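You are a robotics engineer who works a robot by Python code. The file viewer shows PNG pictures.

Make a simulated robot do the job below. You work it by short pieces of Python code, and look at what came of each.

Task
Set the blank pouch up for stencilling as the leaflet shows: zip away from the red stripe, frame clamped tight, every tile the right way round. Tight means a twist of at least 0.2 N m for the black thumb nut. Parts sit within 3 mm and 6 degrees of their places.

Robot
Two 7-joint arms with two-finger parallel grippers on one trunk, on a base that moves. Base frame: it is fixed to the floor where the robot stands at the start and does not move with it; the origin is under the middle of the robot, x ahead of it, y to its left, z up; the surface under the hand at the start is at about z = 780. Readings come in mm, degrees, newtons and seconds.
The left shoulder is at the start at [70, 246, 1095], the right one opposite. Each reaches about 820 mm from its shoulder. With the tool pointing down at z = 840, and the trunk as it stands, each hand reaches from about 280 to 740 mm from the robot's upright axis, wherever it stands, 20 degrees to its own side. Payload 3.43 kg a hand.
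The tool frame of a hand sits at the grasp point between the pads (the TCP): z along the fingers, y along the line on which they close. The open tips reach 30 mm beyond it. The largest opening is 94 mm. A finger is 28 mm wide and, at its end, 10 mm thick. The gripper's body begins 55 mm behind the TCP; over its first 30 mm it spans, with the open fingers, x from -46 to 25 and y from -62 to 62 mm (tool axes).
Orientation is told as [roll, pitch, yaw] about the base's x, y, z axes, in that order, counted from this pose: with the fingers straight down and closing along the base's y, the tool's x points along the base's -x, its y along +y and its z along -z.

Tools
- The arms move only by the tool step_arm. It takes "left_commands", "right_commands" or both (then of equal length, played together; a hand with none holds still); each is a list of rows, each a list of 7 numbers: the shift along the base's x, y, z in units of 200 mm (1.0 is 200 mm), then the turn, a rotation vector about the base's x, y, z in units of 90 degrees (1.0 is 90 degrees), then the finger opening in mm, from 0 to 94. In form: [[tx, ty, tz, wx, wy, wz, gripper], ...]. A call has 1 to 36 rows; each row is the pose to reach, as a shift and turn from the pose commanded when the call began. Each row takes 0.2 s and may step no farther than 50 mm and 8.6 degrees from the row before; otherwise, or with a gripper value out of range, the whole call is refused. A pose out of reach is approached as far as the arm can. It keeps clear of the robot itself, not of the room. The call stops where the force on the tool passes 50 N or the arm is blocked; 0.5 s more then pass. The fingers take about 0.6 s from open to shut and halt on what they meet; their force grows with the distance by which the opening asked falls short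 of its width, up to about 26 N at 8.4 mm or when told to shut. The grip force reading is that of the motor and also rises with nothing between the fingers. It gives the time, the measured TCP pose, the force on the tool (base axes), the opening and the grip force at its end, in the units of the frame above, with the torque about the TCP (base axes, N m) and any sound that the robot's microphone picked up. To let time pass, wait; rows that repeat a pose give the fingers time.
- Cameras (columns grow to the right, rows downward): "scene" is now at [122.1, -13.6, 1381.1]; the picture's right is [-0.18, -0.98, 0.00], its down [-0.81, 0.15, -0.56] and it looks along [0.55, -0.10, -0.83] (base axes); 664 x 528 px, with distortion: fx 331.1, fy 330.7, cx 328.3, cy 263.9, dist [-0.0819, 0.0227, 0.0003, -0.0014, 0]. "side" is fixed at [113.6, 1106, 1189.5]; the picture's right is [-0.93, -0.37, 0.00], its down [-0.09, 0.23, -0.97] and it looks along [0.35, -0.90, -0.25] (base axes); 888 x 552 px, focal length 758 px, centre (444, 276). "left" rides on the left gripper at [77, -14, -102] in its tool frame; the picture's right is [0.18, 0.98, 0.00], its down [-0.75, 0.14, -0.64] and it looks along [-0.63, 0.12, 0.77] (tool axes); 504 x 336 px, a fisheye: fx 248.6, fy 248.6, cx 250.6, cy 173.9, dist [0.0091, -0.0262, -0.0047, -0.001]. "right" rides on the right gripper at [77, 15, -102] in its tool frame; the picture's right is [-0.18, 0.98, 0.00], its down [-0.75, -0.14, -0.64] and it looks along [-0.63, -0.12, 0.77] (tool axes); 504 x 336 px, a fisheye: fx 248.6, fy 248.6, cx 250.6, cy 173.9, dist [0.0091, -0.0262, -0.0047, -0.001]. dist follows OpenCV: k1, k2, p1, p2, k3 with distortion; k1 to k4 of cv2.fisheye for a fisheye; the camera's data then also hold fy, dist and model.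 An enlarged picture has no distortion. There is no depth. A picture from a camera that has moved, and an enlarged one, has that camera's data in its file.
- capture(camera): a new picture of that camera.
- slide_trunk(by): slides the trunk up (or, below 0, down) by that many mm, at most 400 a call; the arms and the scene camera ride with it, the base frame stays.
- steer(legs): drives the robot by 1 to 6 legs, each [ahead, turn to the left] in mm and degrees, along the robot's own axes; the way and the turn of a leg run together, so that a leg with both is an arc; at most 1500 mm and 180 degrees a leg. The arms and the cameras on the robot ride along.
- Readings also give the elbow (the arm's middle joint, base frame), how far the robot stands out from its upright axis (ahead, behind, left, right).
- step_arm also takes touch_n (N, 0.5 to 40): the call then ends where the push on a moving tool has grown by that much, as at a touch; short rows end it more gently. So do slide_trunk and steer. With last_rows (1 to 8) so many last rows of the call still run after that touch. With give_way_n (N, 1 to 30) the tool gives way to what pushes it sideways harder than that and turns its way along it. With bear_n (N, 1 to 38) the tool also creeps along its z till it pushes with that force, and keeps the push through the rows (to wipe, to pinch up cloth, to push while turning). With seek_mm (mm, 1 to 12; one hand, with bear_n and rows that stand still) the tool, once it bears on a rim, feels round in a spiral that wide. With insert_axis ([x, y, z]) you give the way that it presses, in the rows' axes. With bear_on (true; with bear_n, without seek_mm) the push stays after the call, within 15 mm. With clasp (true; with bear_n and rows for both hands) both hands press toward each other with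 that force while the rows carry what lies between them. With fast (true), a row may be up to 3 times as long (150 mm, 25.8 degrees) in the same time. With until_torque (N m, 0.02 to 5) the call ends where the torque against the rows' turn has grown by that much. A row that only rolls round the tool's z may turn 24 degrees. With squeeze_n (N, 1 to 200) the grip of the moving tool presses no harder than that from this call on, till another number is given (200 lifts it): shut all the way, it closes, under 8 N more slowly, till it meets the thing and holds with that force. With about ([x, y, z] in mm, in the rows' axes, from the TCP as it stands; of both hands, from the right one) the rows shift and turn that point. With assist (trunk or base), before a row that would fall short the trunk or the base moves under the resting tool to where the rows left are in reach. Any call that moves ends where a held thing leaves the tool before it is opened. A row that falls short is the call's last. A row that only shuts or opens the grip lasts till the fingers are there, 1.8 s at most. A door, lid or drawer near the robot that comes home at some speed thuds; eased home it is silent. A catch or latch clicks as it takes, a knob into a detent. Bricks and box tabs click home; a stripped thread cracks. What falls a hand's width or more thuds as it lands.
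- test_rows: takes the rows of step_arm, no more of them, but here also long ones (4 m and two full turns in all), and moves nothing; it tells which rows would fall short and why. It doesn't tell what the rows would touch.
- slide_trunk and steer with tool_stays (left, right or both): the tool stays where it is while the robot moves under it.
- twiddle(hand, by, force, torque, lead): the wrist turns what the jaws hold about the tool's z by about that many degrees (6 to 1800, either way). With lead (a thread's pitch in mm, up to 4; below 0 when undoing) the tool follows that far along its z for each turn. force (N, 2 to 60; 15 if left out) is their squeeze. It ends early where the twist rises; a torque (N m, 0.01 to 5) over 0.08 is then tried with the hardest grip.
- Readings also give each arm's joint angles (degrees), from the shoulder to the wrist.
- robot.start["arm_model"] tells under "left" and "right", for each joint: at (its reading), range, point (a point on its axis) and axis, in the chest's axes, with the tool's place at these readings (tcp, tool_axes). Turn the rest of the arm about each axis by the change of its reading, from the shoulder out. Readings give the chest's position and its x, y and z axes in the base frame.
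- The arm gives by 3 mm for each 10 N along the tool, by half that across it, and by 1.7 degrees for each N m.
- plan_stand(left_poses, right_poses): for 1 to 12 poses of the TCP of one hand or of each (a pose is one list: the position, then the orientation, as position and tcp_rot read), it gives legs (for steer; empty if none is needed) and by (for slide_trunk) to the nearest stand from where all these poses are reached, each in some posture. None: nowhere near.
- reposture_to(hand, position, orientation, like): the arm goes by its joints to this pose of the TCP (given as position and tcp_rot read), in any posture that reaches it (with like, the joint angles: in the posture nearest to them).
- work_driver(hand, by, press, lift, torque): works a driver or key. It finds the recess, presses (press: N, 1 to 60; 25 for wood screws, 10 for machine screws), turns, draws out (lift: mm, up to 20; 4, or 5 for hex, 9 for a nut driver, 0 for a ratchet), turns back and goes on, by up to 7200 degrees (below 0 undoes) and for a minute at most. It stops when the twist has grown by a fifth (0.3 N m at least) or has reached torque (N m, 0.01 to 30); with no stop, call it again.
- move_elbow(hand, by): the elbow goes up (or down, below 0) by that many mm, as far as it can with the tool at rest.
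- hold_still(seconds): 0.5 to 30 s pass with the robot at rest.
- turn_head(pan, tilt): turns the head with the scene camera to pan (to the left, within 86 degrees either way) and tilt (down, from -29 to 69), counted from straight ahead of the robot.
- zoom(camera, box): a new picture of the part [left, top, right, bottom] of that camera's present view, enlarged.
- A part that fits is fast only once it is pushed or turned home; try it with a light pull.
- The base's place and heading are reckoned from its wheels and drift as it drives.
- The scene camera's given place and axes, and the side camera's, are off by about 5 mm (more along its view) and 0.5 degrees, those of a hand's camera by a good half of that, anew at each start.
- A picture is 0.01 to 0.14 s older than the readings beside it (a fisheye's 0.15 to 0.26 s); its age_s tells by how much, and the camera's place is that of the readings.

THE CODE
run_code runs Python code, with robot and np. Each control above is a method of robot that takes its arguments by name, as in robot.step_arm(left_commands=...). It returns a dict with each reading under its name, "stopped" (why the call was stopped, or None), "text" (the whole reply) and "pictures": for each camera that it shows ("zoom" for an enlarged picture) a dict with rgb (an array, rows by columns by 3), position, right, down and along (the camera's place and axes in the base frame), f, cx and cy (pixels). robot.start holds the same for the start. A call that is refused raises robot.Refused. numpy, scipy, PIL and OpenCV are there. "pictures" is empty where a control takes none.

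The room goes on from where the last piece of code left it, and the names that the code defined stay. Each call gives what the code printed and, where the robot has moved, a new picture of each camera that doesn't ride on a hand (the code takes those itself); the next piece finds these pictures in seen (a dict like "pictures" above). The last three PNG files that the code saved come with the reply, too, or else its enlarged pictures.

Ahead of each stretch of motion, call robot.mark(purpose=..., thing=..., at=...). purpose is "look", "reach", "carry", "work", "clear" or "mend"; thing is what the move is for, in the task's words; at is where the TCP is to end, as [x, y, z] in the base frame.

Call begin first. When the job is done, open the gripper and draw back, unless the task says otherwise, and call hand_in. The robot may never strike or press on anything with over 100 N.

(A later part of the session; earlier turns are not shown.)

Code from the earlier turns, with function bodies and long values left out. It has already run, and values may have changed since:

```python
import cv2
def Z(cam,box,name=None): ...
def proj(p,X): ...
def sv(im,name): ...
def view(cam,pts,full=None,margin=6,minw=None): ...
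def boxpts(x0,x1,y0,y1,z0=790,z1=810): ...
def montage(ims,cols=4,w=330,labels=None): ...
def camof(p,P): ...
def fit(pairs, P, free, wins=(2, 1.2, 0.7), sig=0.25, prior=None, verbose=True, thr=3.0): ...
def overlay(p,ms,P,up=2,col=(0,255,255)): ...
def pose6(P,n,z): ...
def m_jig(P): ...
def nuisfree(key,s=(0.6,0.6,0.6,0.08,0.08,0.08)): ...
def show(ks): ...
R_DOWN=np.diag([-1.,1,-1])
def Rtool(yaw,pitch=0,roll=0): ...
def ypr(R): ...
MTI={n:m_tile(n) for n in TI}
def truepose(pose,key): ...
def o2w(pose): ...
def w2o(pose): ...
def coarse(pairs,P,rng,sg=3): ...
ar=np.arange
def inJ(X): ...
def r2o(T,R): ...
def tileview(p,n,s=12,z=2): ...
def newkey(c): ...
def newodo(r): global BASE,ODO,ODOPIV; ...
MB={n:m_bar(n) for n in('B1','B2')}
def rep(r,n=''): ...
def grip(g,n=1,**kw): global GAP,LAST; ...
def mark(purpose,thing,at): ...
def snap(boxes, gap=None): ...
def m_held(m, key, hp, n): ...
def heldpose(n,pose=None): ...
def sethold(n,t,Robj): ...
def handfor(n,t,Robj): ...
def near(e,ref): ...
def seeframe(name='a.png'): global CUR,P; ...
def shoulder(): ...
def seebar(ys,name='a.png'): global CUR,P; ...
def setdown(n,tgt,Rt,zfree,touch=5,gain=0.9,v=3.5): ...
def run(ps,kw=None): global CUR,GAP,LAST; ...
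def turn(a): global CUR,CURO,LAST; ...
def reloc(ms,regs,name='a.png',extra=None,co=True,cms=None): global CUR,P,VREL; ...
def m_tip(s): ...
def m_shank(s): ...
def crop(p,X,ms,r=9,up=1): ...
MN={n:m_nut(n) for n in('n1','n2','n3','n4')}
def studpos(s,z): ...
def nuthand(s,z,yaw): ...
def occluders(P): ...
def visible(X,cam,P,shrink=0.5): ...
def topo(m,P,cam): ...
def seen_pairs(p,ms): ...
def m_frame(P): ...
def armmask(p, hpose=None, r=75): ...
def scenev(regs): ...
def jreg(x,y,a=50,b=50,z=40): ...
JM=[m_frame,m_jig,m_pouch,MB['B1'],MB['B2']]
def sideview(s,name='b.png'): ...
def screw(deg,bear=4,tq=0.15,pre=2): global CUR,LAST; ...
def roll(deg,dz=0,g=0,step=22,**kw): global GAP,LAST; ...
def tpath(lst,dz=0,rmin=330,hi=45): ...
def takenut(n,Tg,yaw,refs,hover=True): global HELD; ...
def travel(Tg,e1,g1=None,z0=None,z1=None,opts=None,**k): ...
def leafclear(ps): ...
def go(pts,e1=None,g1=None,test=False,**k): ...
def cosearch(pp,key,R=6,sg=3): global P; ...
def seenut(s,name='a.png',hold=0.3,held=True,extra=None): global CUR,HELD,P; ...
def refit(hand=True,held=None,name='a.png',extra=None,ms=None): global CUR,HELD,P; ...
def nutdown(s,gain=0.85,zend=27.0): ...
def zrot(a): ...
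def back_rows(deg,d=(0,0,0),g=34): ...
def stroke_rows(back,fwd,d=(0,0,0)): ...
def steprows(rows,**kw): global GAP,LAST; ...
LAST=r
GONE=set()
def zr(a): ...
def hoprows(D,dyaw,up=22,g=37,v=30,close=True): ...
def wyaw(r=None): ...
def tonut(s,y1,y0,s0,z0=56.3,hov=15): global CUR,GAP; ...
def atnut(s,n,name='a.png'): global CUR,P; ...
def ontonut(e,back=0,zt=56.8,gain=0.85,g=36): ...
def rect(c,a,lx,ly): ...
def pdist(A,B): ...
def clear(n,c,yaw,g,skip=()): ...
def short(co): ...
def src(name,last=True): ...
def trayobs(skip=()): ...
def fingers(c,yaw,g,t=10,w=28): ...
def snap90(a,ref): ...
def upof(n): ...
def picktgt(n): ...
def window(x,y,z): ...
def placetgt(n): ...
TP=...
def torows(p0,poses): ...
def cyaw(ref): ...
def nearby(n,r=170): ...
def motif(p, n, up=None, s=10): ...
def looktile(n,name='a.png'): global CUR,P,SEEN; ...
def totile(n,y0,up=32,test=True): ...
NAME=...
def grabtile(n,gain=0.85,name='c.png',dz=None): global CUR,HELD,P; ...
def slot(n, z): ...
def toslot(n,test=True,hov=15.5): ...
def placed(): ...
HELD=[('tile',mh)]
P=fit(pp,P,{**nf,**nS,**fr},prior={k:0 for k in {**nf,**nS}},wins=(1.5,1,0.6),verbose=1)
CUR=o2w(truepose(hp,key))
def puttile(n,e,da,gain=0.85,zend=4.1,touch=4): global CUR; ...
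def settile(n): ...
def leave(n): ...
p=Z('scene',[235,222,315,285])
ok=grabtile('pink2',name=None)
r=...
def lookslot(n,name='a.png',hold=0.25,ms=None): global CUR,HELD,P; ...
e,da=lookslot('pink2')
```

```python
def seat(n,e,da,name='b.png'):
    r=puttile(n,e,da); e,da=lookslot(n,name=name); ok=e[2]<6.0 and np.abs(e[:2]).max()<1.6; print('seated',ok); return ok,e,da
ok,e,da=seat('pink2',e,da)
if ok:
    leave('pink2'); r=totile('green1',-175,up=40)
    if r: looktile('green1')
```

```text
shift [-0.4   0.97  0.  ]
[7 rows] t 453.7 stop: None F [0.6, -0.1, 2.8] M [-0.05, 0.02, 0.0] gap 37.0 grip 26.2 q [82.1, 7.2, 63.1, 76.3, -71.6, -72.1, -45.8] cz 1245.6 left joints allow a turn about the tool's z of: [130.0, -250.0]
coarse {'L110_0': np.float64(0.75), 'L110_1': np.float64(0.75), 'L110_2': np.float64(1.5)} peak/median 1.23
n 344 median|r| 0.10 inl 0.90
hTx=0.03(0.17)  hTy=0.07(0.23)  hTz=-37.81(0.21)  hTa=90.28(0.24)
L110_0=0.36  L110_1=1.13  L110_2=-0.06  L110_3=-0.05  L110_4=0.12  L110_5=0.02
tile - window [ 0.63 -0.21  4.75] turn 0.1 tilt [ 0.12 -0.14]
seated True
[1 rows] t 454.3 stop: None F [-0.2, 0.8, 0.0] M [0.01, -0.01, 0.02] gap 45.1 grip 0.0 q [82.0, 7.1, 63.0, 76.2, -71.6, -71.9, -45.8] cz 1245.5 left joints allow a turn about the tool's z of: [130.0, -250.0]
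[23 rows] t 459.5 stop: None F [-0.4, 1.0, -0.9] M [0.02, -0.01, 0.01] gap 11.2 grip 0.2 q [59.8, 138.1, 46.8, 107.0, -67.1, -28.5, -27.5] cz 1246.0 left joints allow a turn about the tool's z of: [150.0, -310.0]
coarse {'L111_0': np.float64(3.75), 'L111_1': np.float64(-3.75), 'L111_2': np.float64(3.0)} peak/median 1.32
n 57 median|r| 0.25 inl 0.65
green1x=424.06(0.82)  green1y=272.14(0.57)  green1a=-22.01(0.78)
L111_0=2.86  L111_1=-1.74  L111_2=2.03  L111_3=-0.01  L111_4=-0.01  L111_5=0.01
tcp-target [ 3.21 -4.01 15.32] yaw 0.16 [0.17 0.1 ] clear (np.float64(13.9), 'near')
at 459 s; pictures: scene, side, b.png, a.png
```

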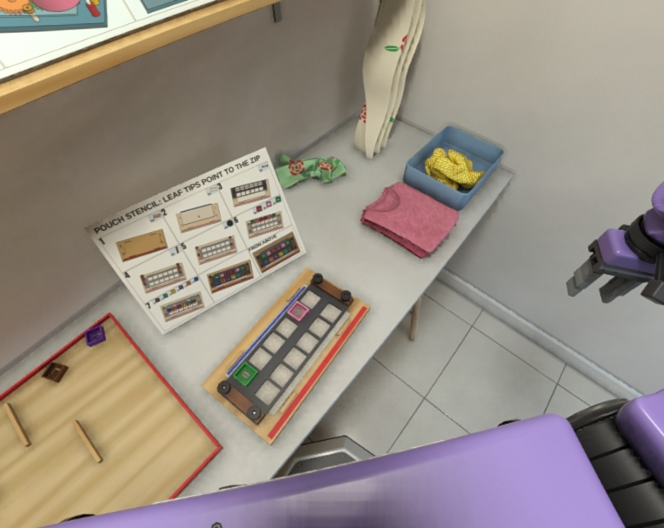

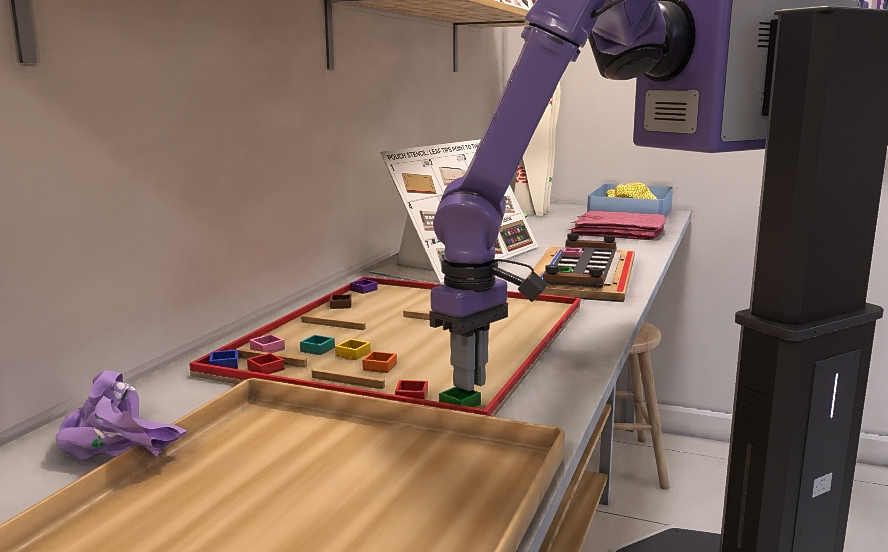

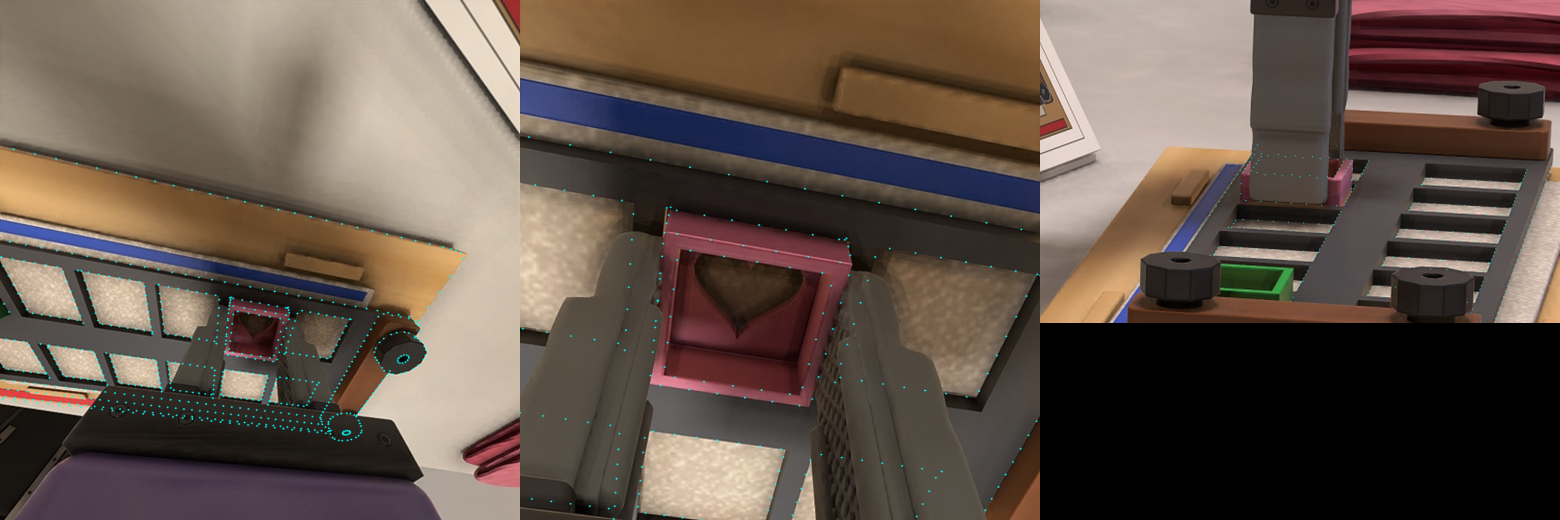

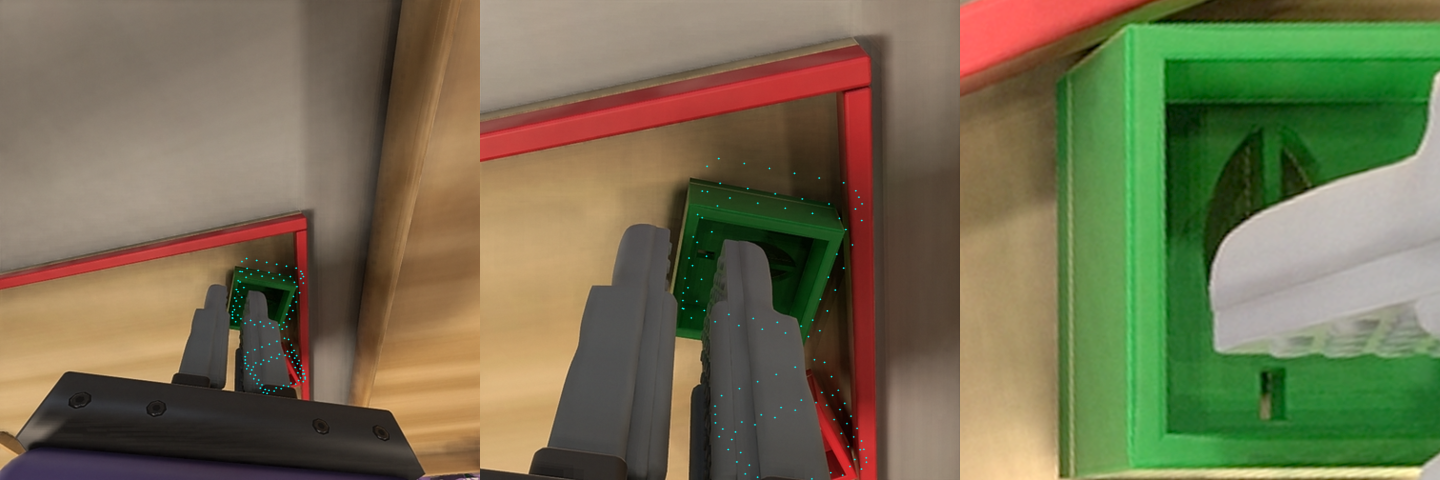

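```python
def looktile(n,name='a.png',R=2.25,sg=2.5):
    global P,CUR,SEEN
    V,key,hp,full=snap([[90,0,410,215],[170,50,340,200]]); ms=[MTI[n]]+nearby(n); w2=w2o(CUR)[0]-hp[0]
    for i in range(3): P['%s_%d'%(key,i)]=w2[i]*0.75+(0.6 if i==2 else 0)
    pp=seen_pairs(V[0],ms)+[(V[1],MTI[n])]
    if R: P=coarse(pp,P,{key+'_0':ar(-R,R+.1,.75),key+'_1':ar(-R,R+.1,.75),key+'_2':ar(-1.5,1.6,1.5)},sg=sg)
    nf=nuisfree(key,(1.5,1.5,2.5,.12,.12,.2)); P=fit(pp,P,{**nf,n+'x':1,n+'y':1,n+'a':2},prior={k:P[k]*0 for k in nf},wins=(2,1.2,0.6),verbose=1); show(list(nf))
    CUR=o2w(truepose(hp,key)); T,y=picktgt(n); print('tcp-target',CUR[0]-T,'yaw',round(cyaw(y)-y,2),ypr(CUR[1])[1:],'clear',clear(n,T[:2],y,TP[n]['g']))
    if name: sv(montage([overlay(p,ms,P) for p in V]+[motif(V[1],n)],3,480),name)
P['green1x'],P['green1y'],P['green1a']=425.4,270.8,-21.6
T,y=picktgt('green1'); CUR=(T+[0,0,13.5],Rtool(y)); looktile('green1')
```

```text
coarse {'L112_0': np.float64(0.0), 'L112_1': np.float64(-0.75), 'L112_2': np.float64(-1.5)} peak/median 1.24
n 63 median|r| 0.11 inl 0.75
green1x=425.50(0.84)  green1y=270.98(0.64)  green1a=-21.52(0.67)
L112_0=-0.20  L112_1=-0.37  L112_2=-0.28  L112_3=-0.00  L112_4=0.00  L112_5=0.00
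tcp-target [-1.4  -1.36 13.01] yaw -0.34 [0.18 0.1 ] clear (np.float64(15.6), 'near')
at 459 s; pictures: a.png
```

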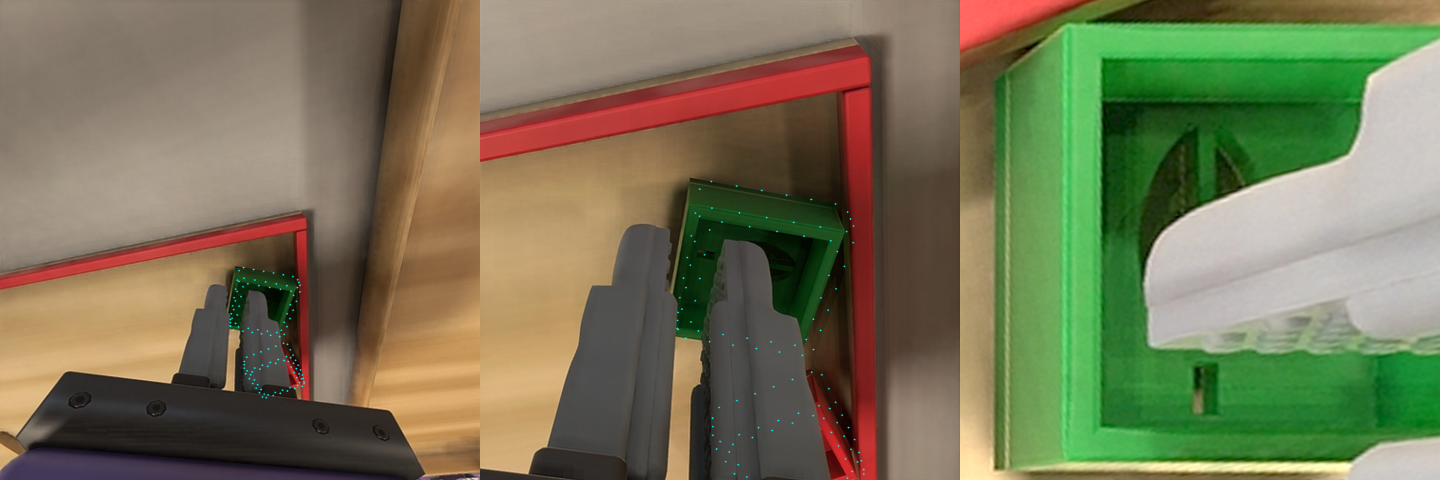

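```python
def outline(p,mfun,keys,rngs):
    # coarse search that lays the box's outline on the strongest colour edges
    import itertools
    rgb=cv2.GaussianBlur(p['rgb'].astype(np.float32),(0,0),2.0)+4; ch=np.concatenate([3*rgb/rgb.sum(2,keepdims=True),0.35*np.log(rgb.sum(2,keepdims=True))],2); H,W=ch.shape[:2]
    B=np.array(boxpts(-19,19,-19,19,0,16),float)
    def cor(Q): R,t,_=mfun(Q); return proj(camof(p,Q),B@R.T+t)
    c0=cor(P); hull=cv2.convexHull(c0.astype(np.float32),returnPoints=False)[:,0]; Js=[]
    for k in keys: Q=dict(P); Q[k]+=0.5; Js.append((cor(Q)-c0)/0.5)
    Js=np.array(Js); f=np.linspace(0.06,0.94,16)[:,None]; Wt=[]; N=[]
    for a,b in zip(hull,np.roll(hull,-1)):
        w=np.zeros((16,8)); w[:,a]=1-f[:,0]; w[:,b]=f[:,0]; e=c0[b]-c0[a]; L=np.linalg.norm(e); Wt.append(w); N.append(np.tile(np.r_[e[1]/L,-e[0]/L,L],(16,1)))
    Wt=np.vstack(Wt); N=np.vstack(N); G=np.array(list(itertools.product(*rngs))); U=np.einsum('sc,gcd->gsd',Wt,c0[None]+np.einsum('gk,kcd->gcd',G,Js))
    def at(U): return np.clip(U[...,1].round().astype(int),0,H-1),np.clip(U[...,0].round().astype(int),0,W-1)
    dd=np.linalg.norm(ch[at(U+3.5*N[:,:2])]-ch[at(U-3.5*N[:,:2])],axis=2); ok=~p['mask'][at(U)] if 'mask' in p else 1
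    sc=(np.minimum(dd,0.6)*ok*N[:,2]).sum(1); b=G[sc.argmax()]
    for k,d in zip(keys,b): P[k]+=d
    print('outline',dict(zip(keys,map(float,b.round(2)))),'peak/median %.2f'%(sc.max()/np.median(sc)))
def looktile(n,name='a.png',R=4.5):
    global P,CUR,SEEN
    V,key,hp,full=snap([[90,0,410,215],[170,50,340,200]]); ms=[MTI[n]]+nearby(n); w2=w2o(CUR)[0]-hp[0]
    for i in range(3): P['%s_%d'%(key,i)]=w2[i]*0.75+(0.6 if i==2 else 0)
    pp=seen_pairs(V[0],ms)+[(V[1],MTI[n])]
    outline(V[1],MTI[n],[key+'_0',key+'_1',key+'_2'],[ar(-R,R+.1,.5),ar(-R,R+.1,.5),[-1.5,0,1.5]])
    nf=nuisfree(key,(2,2,2.5,.12,.12,.2)); P=fit(pp,P,{**nf,n+'x':1.5,n+'y':1.5,n+'a':2},prior={k:0 for k in nf},wins=(1.3,0.9,0.6),verbose=1); show(list(nf))
    CUR=o2w(truepose(hp,key)); T,y=picktgt(n); print('tcp-target',CUR[0]-T,'yaw',round(cyaw(y)-y,2),ypr(CUR[1])[1:],'clear',clear(n,T[:2],y,TP[n]['g']))
    if name: sv(montage([overlay(p,ms,P) for p in V]+[motif(V[1],n)],3,480),name)
P['green1x'],P['green1y'],P['green1a']=425.4,270.8,-21.6
T,y=picktgt('green1'); CUR=(T+[0,0,13.5],Rtool(y)); looktile('green1')
```

```text
outline {'L113_0': -1.5, 'L113_1': 0.5, 'L113_2': 1.5} peak/median 2.53
n 60 median|r| 0.11 inl 0.90
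green1x=425.10(1.21)  green1y=270.02(1.20)  green1a=-21.47(0.66)
L113_0=0.50  L113_1=1.39  L113_2=-0.22  L113_3=0.00  L113_4=0.00  L113_5=-0.00
tcp-target [-0.28  1.35 13.07] yaw -0.39 [0.18 0.11] clear (np.float64(15.2), 'near')
at 459 s; pictures: a.png
```

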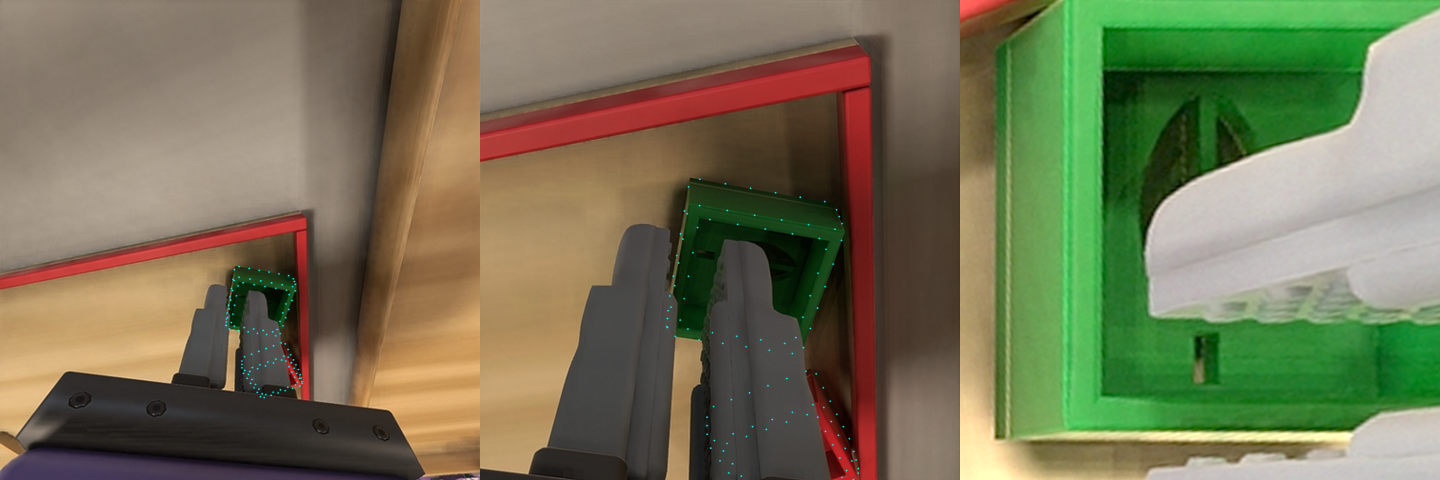

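```python
def grabtile(n,gain=0.9,name='c.png',dz=None):
    global P,CUR,HELD
    T,y=picktgt(n); y0=cyaw(y); T0=CUR[0].copy(); h=T0[2]-T[2]; h=dz or 0.5*(h+13.5); T0[2]=T[2]+h; CUR=(T0,CUR[1]); d=np.r_[(T-T0)[:2]*gain,0]; R1=Rtool(y); g=TP[n]['g']
    r=run([(T0+d*k+[0,0,-h*f],R1,g) for k,f in((0.9,0.17),(1,0.42),(1,0.73),(1,1))],dict(touch_n=4))
    if r['stopped']: print('STOPPED'); return False
    r=grip(0); w=38 if g>30 else 3
    inhand(n,name); return w-3.6<r['left_finger_gap']<w+1
def inhand(n,name='c.png'):
    global P,CUR
    V,key,hp,full=snap([[90,0,410,215],[170,50,340,200]]); ms=[MTI[n]]+nearby(n); w2=w2o(CUR)[0]-hp[0]
    for i in range(3): P['%s_%d'%(key,i)]=w2[i]*0.75
    pp=seen_pairs(V[0],ms)+[(V[1],MTI[n])]
    outline(V[1],MTI[n],[n+'x',n+'y',key+'_2'],[ar(-3,3.1,.5),ar(-3,3.1,.5),[-1,0,1]])
    nf=nuisfree(key,(1.2,1.2,2,.12,.12,.15)); P=fit(pp,P,{**nf,n+'x':2,n+'y':2,n+'a':2},prior={k:0 for k in nf},wins=(1.3,0.9,0.6),verbose=1)
    CUR=o2w(truepose(hp,key)); Rn_,tn=pose6(P,n,P['zf']); sethold('hT',tn,Rn_); P['hTp']=P['hTr']=0.; show('hTx hTy hTz hTa')
    TP[n]['uprel']=snap90(upof(n)-ypr(CUR[1])[0],0); GONE.add(n)
    if name: sv(montage([overlay(p,ms,P) for p in V],2,420),name)
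ok=grabtile('green1',gain=1.0); print(ok)
if ok:
    r=toslot('green1')
    if r: e,da=lookslot('green1')
```

```text
[4 rows] t 460.9 stop: None F [-0.2, 0.3, 0.3] M [0.01, -0.01, 0.0] gap 11.2 grip 0.0 q [59.6, 133.8, 43.9, 104.8, -64.0, -23.8, -30.4] cz 1247.7 left joints allow a turn about the tool's z of: [150.0, -310.0]
[1 rows] t 461.4 stop: None F [-1.5, -0.5, -0.8] M [0.02, -0.02, 0.0] gap 2.1 grip 26.3 q [59.6, 133.8, 43.9, 104.8, -64.0, -23.8, -30.4] cz 1247.6 left joints allow a turn about the tool's z of: [150.0, -310.0]
outline {'green1x': 1.0, 'green1y': -0.5, 'L114_2': 0.0} peak/median 2.07
n 61 median|r| 0.10 inl 0.95
green1x=426.66(0.72)  green1y=268.31(0.54)  green1a=-21.47(0.60)
hTx=0.37  hTy=17.45  hTz=-37.10  hTa=-0.04
True
[24 rows] t 466.7 stop: None F [-0.6, 0.4, -0.1] M [0.01, 0.0, -0.02] gap 2.1 grip 26.2 q [54.7, 0.7, 103.8, 64.5, -95.4, -103.2, 46.2] cz 1245.7 left joints allow a turn about the tool's z of: [210.0, -130.0]
coarse {'L115_0': np.float64(0.0), 'L115_1': np.float64(0.75), 'L115_2': np.float64(3.0)} peak/median 1.32
n 417 median|r| 0.09 inl 0.86
hTx=0.38(0.16)  hTy=17.40(0.15)  hTz=-37.12(0.23)  hTa=-0.06(0.23)
L115_0=0.91  L115_1=0.80  L115_2=0.63  L115_3=0.18  L115_4=-0.00  L115_5=-0.01
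tile - window [-0.69  0.16 18.51] turn -0.17 tilt [0.05 0.44]
at 467 s; pictures: scene, side, c.png, a.png
```

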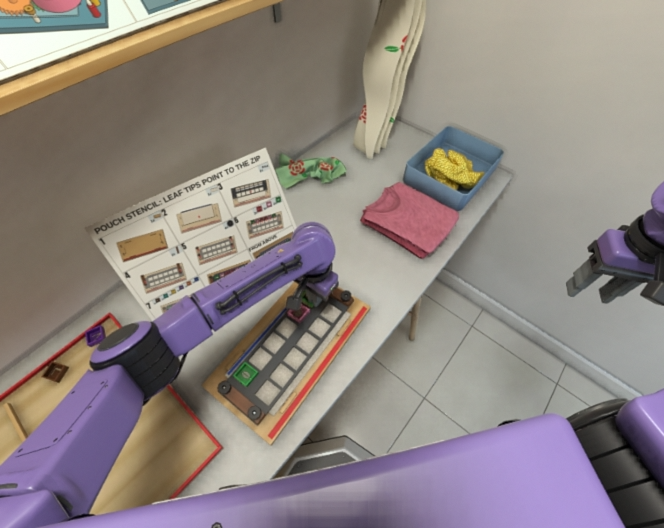

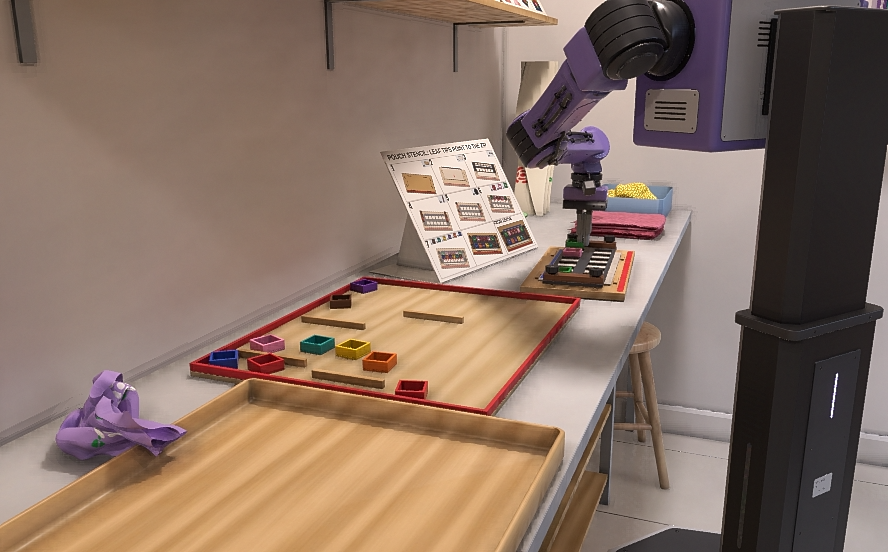

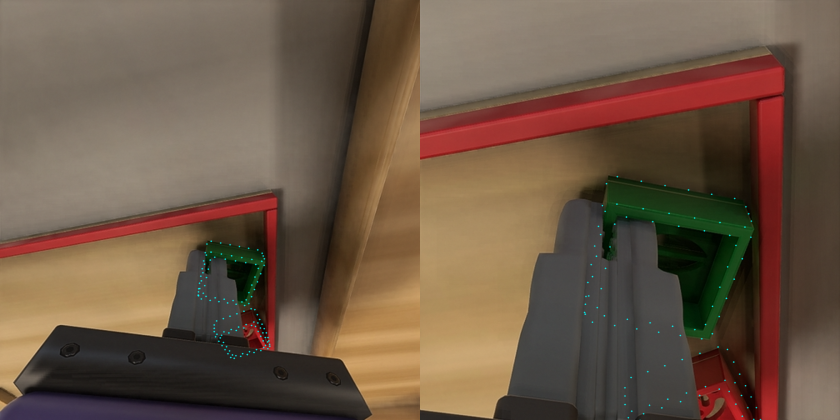

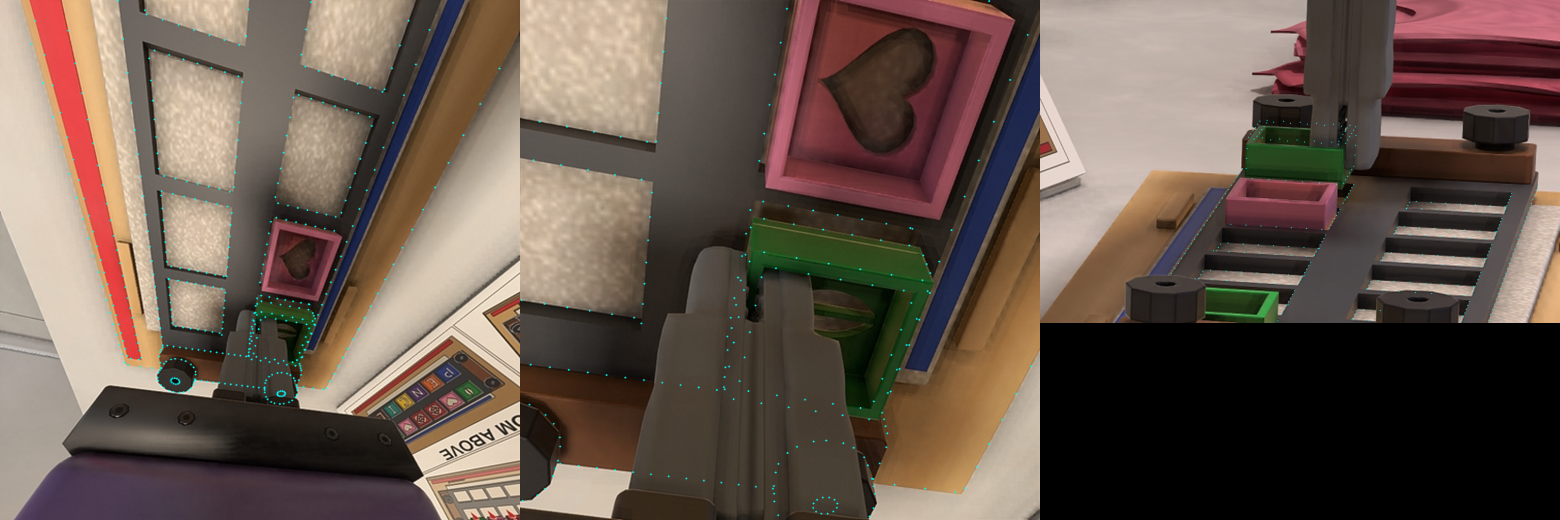

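```python
print(LAST['left_elbow'])
e[2]-=1.0; CUR=(CUR[0]-[0,0,1.0],CUR[1])
ok,e,da=seat('green1',e,da)
if ok:
    leave('green1'); r=totile('red2',-85,up=40)
    if r: looktile('red2')
```

```text
[476.5, -244.0, 1083.6]
shift [ 0.71 -0.11  0.  ]
[7 rows] t 468.9 stop: stopped in row 7 (left hand): the force on the tool changed by as much as was asked; the commanded pose now lies on the row's line, as far along as the tool got F [0.4, -0.5, 0.7] M [0.02, 0.0, 0.0] gap 2.1 grip 25.9 q [54.4, 0.3, 102.8, 62.7, -96.3, -100.8, 44.6] cz 1245.6 left joints allow a turn about the tool's z of: [210.0, -130.0] | stopped in row 7 (left hand): the force on the tool changed by as much as was asked; the commanded pose now lies on the row's line, as far along as the tool got
coarse {'L116_0': np.float64(1.5), 'L116_1': np.float64(0.75), 'L116_2': np.float64(0.0)} peak/median 1.32
n 367 median|r| 0.08 inl 0.90
hTx=0.38(0.18)  hTy=17.42(0.16)  hTz=-37.11(0.23)  hTa=-0.06(0.24)
L116_0=1.24  L116_1=0.77  L116_2=0.04  L116_3=-0.02  L116_4=-0.03  L116_5=0.01
tile - window [0.29 0.54 5.08] turn -0.07 tilt [-0.06  0.37]
seated True
[1 rows] t 469.4 stop: None F [-0.5, 0.1, -0.3] M [-0.01, 0.03, -0.06] gap 10.0 grip 0.1 q [54.5, 0.1, 102.9, 62.2, -95.8, -101.1, 44.4] cz 1245.6 left joints allow a turn about the tool's z of: [210.0, -130.0]
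[23 rows] t 474.6 stop: None F [0.2, -0.1, -1.0] M [0.06, -0.01, 0.0] gap 44.8 grip 0.0 q [56.2, 127.1, 53.7, 97.1, -52.6, -32.2, -83.1] cz 1246.2 left joints allow a turn about the tool's z of: [100.0, -340.0]
outline {'L117_0': 0.0, 'L117_1': 0.5, 'L117_2': -1.5} peak/median 2.62
n 108 median|r| 0.08 inl 0.81
red2x=491.76(1.20)  red2y=271.86(1.20)  red2a=16.07(0.42)
L117_0=0.39  L117_1=0.13  L117_2=-0.72  L117_3=-0.00  L117_4=-0.00  L117_5=0.00
tcp-target [-0.32  1.54 14.  ] yaw -0.19 [ 0.12 -0.06] clear (np.float64(4.5), 'leftrim')
at 475 s; pictures: scene, side, b.png, a.png
```

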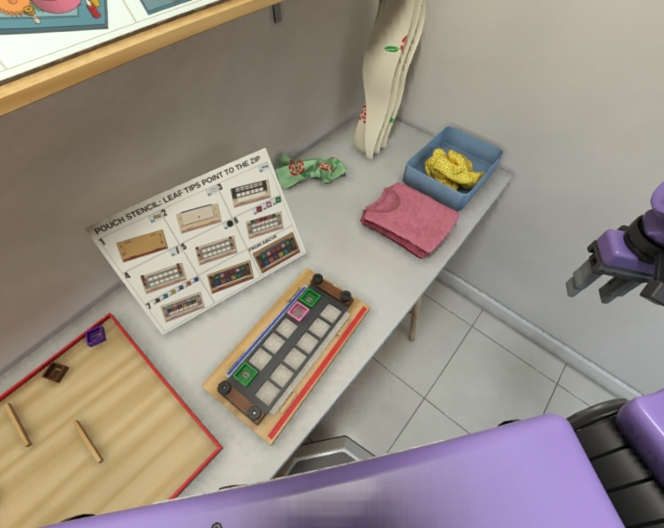

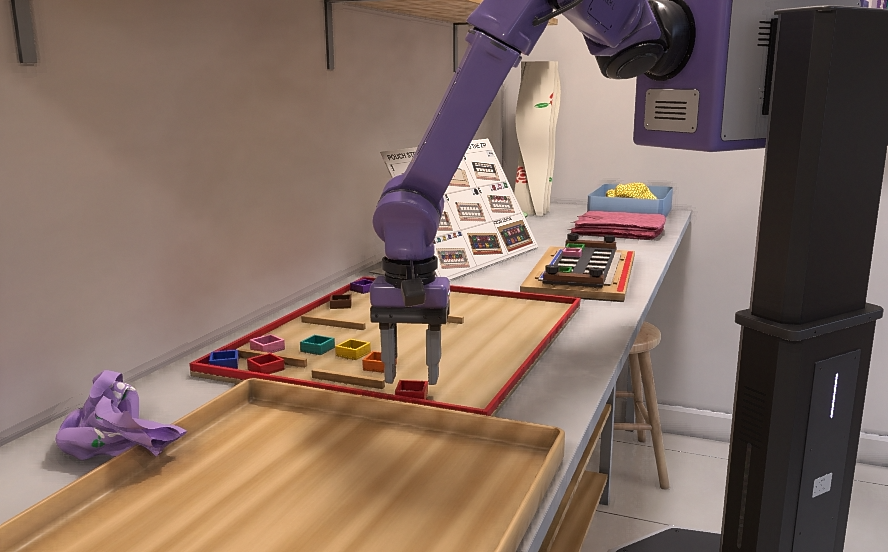

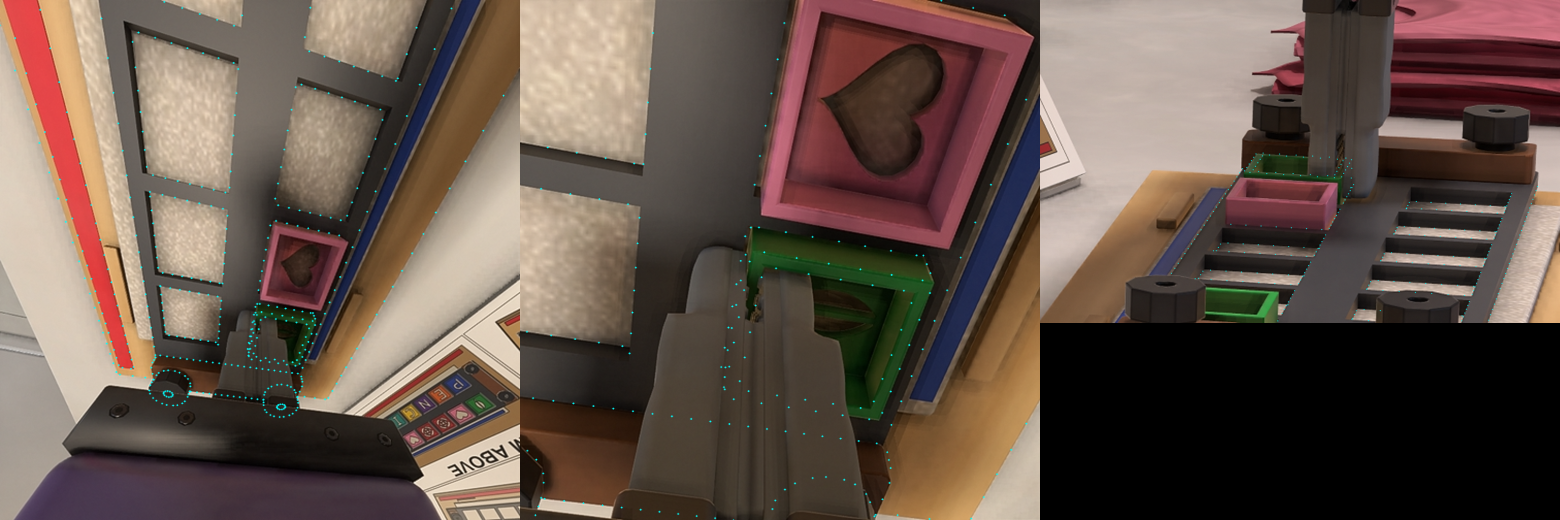

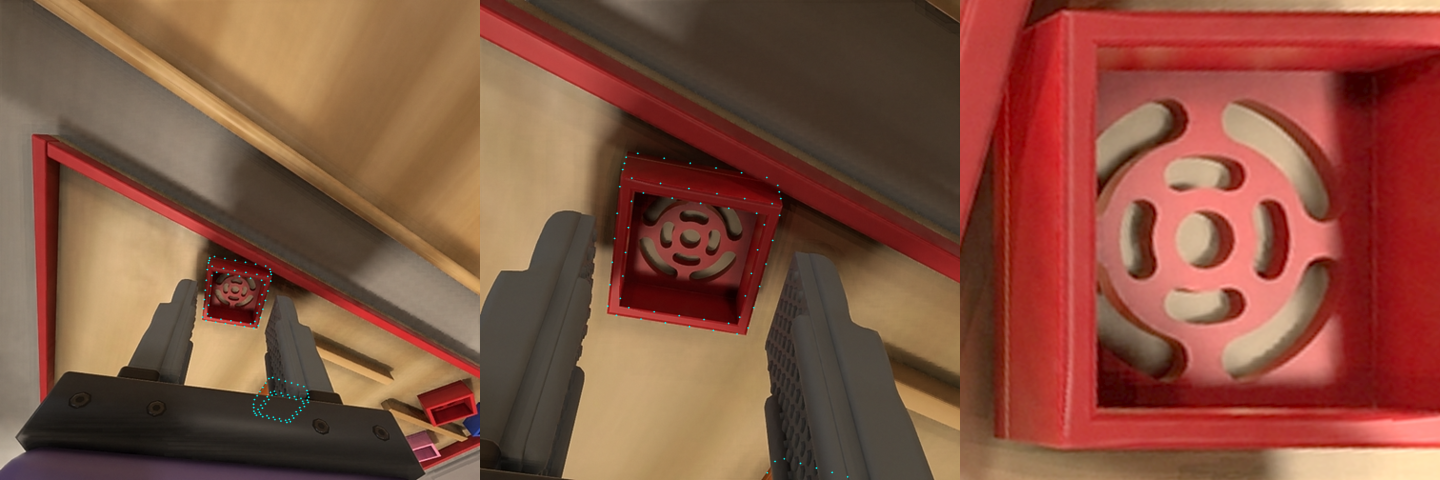

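```python
ok=grabtile('red2'); print(ok)
if ok:
    r=toslot('red2')
    if r: e,da=lookslot('red2')
```

```text
[4 rows] t 475.8 stop: None F [0.6, -0.5, 0.2] M [0.0, -0.02, 0.01] gap 44.8 grip 0.0 q [57.7, 124.6, 51.0, 95.6, -52.7, -30.1, -82.9] cz 1246.1 left joints allow a turn about the tool's z of: [100.0, -340.0]
[1 rows] t 476.3 stop: None F [-0.3, -0.2, -0.5] M [-0.03, 0.0, 0.04] gap 37.3 grip 25.9 q [57.7, 124.5, 51.0, 95.5, -52.7, -30.1, -82.9] cz 1246.1 left joints allow a turn about the tool's z of: [100.0, -340.0]
outline {'red2x': 0.5, 'red2y': 0.0, 'L118_2': 0.0} peak/median 1.87
n 59 median|r| 0.06 inl 0.83
red2x=493.10(1.05)  red2y=270.71(1.06)  red2a=16.32(0.66)
hTx=-4.37  hTy=0.06  hTz=-37.49  hTa=89.81
True
[22 rows] t 481.3 stop: None F [0.6, 1.0, 0.1] M [0.0, 0.0, 0.02] gap 37.2 grip 26.5 q [47.5, 18.6, 106.2, 89.6, -95.3, -108.9, 53.1] cz 1247.3 left joints allow a turn about the tool's z of: [220.0, -120.0]
coarse {'L119_0': np.float64(0.0), 'L119_1': np.float64(0.75), 'L119_2': np.float64(1.5)} peak/median 1.33
n 361 median|r| 0.08 inl 0.88
hTx=-4.41(0.14)  hTy=0.06(0.17)  hTz=-37.50(0.23)  hTa=89.82(0.23)
L119_0=1.41  L119_1=1.12  L119_2=0.54  L119_3=-0.03  L119_4=0.05  L119_5=-0.04
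tile - window [-0.59  0.34 16.64] turn -0.31 tilt [-0.13  0.3 ]
at 481 s; pictures: scene, side, c.png, a.png
```

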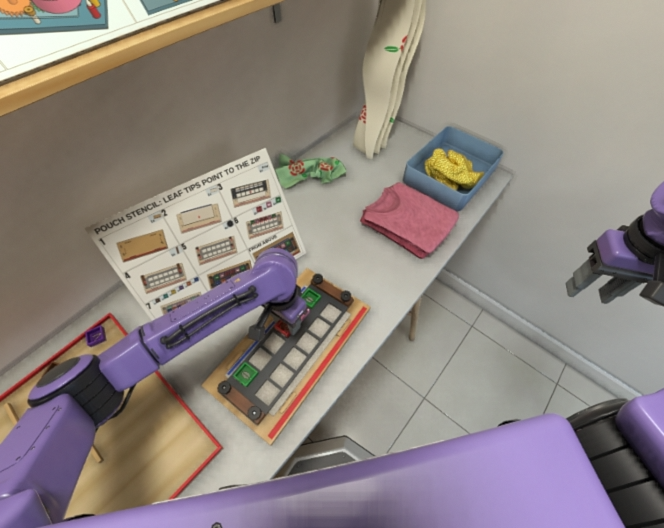

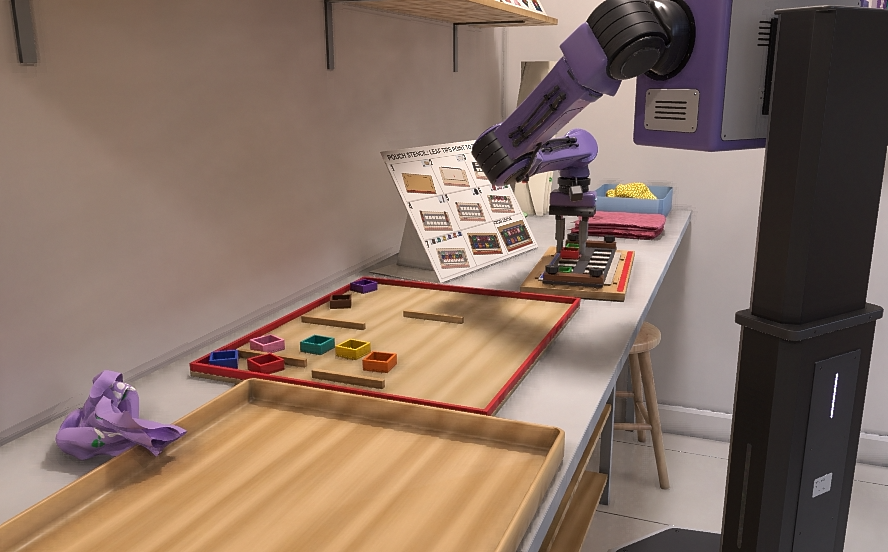

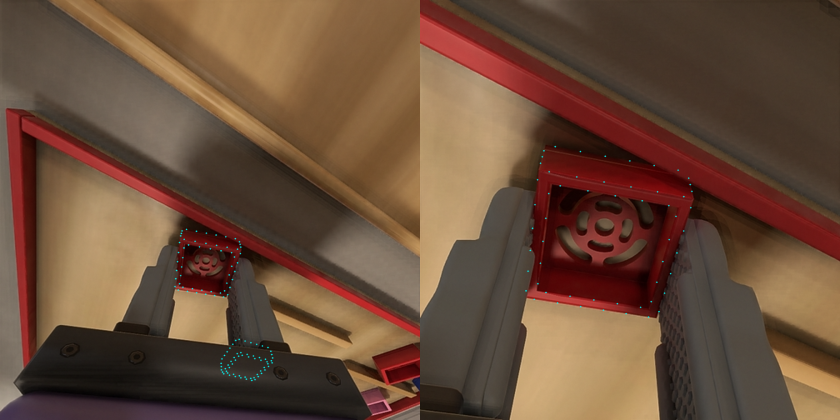

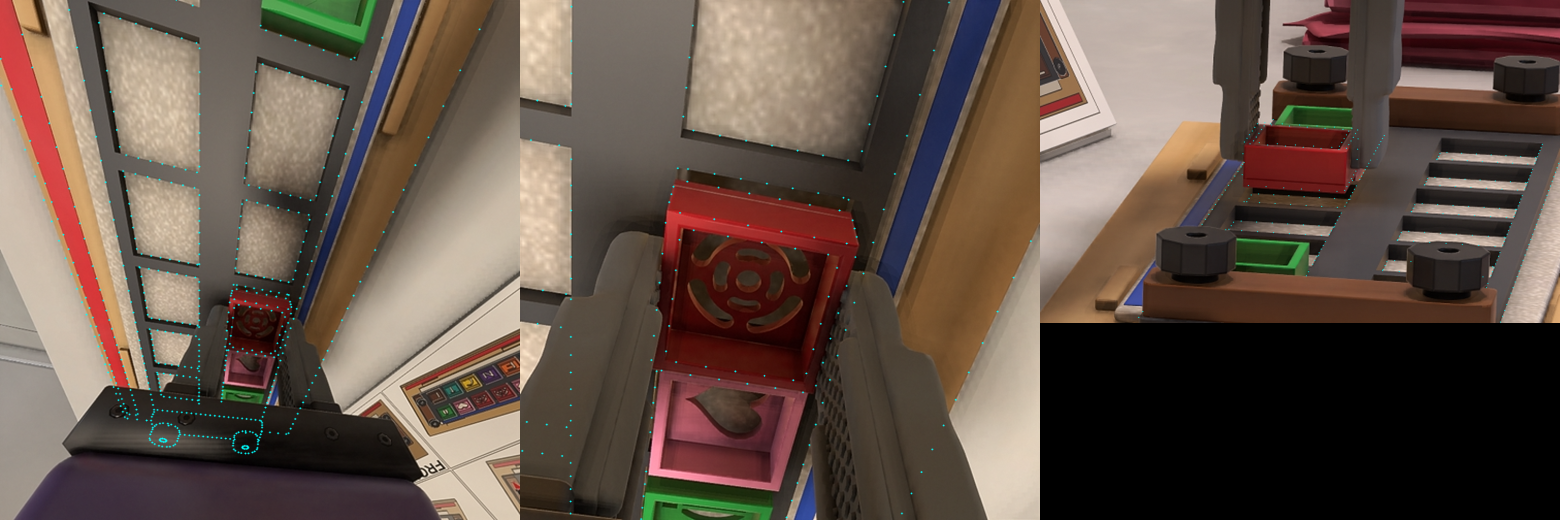

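```python
def puttile(n,e,da,gain=0.85,zend=4.1,touch=4,bias=(0,0)):
    global CUR
    T0,R0=CUR; y=ypr(R0)[0]; Ru=Rtool(y); e0=heldpose('hT',(T0,Ru))[0]-window(*TP[n]['win'],0); d=np.r_[-gain*0.5*(e+e0)[:2]+bias,0]; z0=e[2]-(0.6 if e[2]>13 else 0)
    CUR=(T0,Ru); R1=Rtool(y-(da*0.8 if abs(da)>0.35 else 0)); print('shift',d.round(2))
    zs=[z for z in (z0-(z0-11)*0.36,z0-(z0-11)*0.7,11.0) if z0>11.6]+[z for z in (9.6,7.6,5.6,zend) if z<z0-0.5]
    r=run([(T0+d+[0,0,z-z0],R1,0) for z in zs],dict(touch_n=touch)); return r
def seat(n,e,da,name='b.png',**k):
    r=puttile(n,e,da,**k); e,da=lookslot(n,name=name); ok=e[2]<6.0 and np.abs(e[:2]).max()<1.6; print('seated',ok); return ok,e,da
ok,e,da=seat('red2',e,da,bias=(0,-0.25))
if ok:
    leave('red2'); r=totile('red1',-85,up=40)
    if r: looktile('red1')
```

```text
shift [ 0.59 -0.57  0.  ]
[7 rows] t 483.0 stop: None F [0.5, 0.7, 2.3] M [0.07, 0.07, 0.0] gap 37.2 grip 25.5 q [47.1, 18.2, 105.5, 87.9, -96.6, -106.8, 51.5] cz 1247.3 left joints allow a turn about the tool's z of: [220.0, -120.0]
coarse {'L120_0': np.float64(0.0), 'L120_1': np.float64(0.0), 'L120_2': np.float64(1.5)} peak/median 1.33
n 344 median|r| 0.08 inl 0.89
hTx=-4.35(0.16)  hTy=0.05(0.20)  hTz=-37.45(0.22)  hTa=89.82(0.24)
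L120_0=0.27  L120_1=0.65  L120_2=0.48  L120_3=-0.01  L120_4=0.03  L120_5=0.00
tile - window [-0.07  0.07  5.06] turn -0.31 tilt [-0.06  0.26]
seated True
[1 rows] t 483.5 stop: None F [0.8, -1.3, -0.3] M [0.0, -0.01, 0.02] gap 45.2 grip 0.0 q [47.1, 18.2, 105.4, 87.7, -96.8, -106.7, 51.4] cz 1247.2 left joints allow a turn about the tool's z of: [220.0, -120.0]
[21 rows] t 488.4 stop: None F [-0.3, 0.4, 0.4] M [0.02, -0.02, 0.01] gap 11.5 grip 0.0 q [41.5, 94.5, 77.4, 54.1, -25.9, -55.9, -124.3] cz 1247.0 left joints allow a turn about the tool's z of: [50.0, -300.0]
outline {'L121_0': -0.5, 'L121_1': 1.5, 'L121_2': 1.5} peak/median 3.13
n 193 median|r| 0.10 inl 0.88
red1x=726.82(0.24)  red1y=257.56(0.25)  red1a=-26.44(0.55)
L121_0=0.13  L121_1=0.90  L121_2=-0.61  L121_3=-0.04  L121_4=0.00  L121_5=0.09
tcp-target [-0.37  0.18 13.61] yaw 0.23 [-0.16 -0.12] clear (np.float64(10.2), 'leftrim')
at 488 s; pictures: scene, side, b.png, a.png
```

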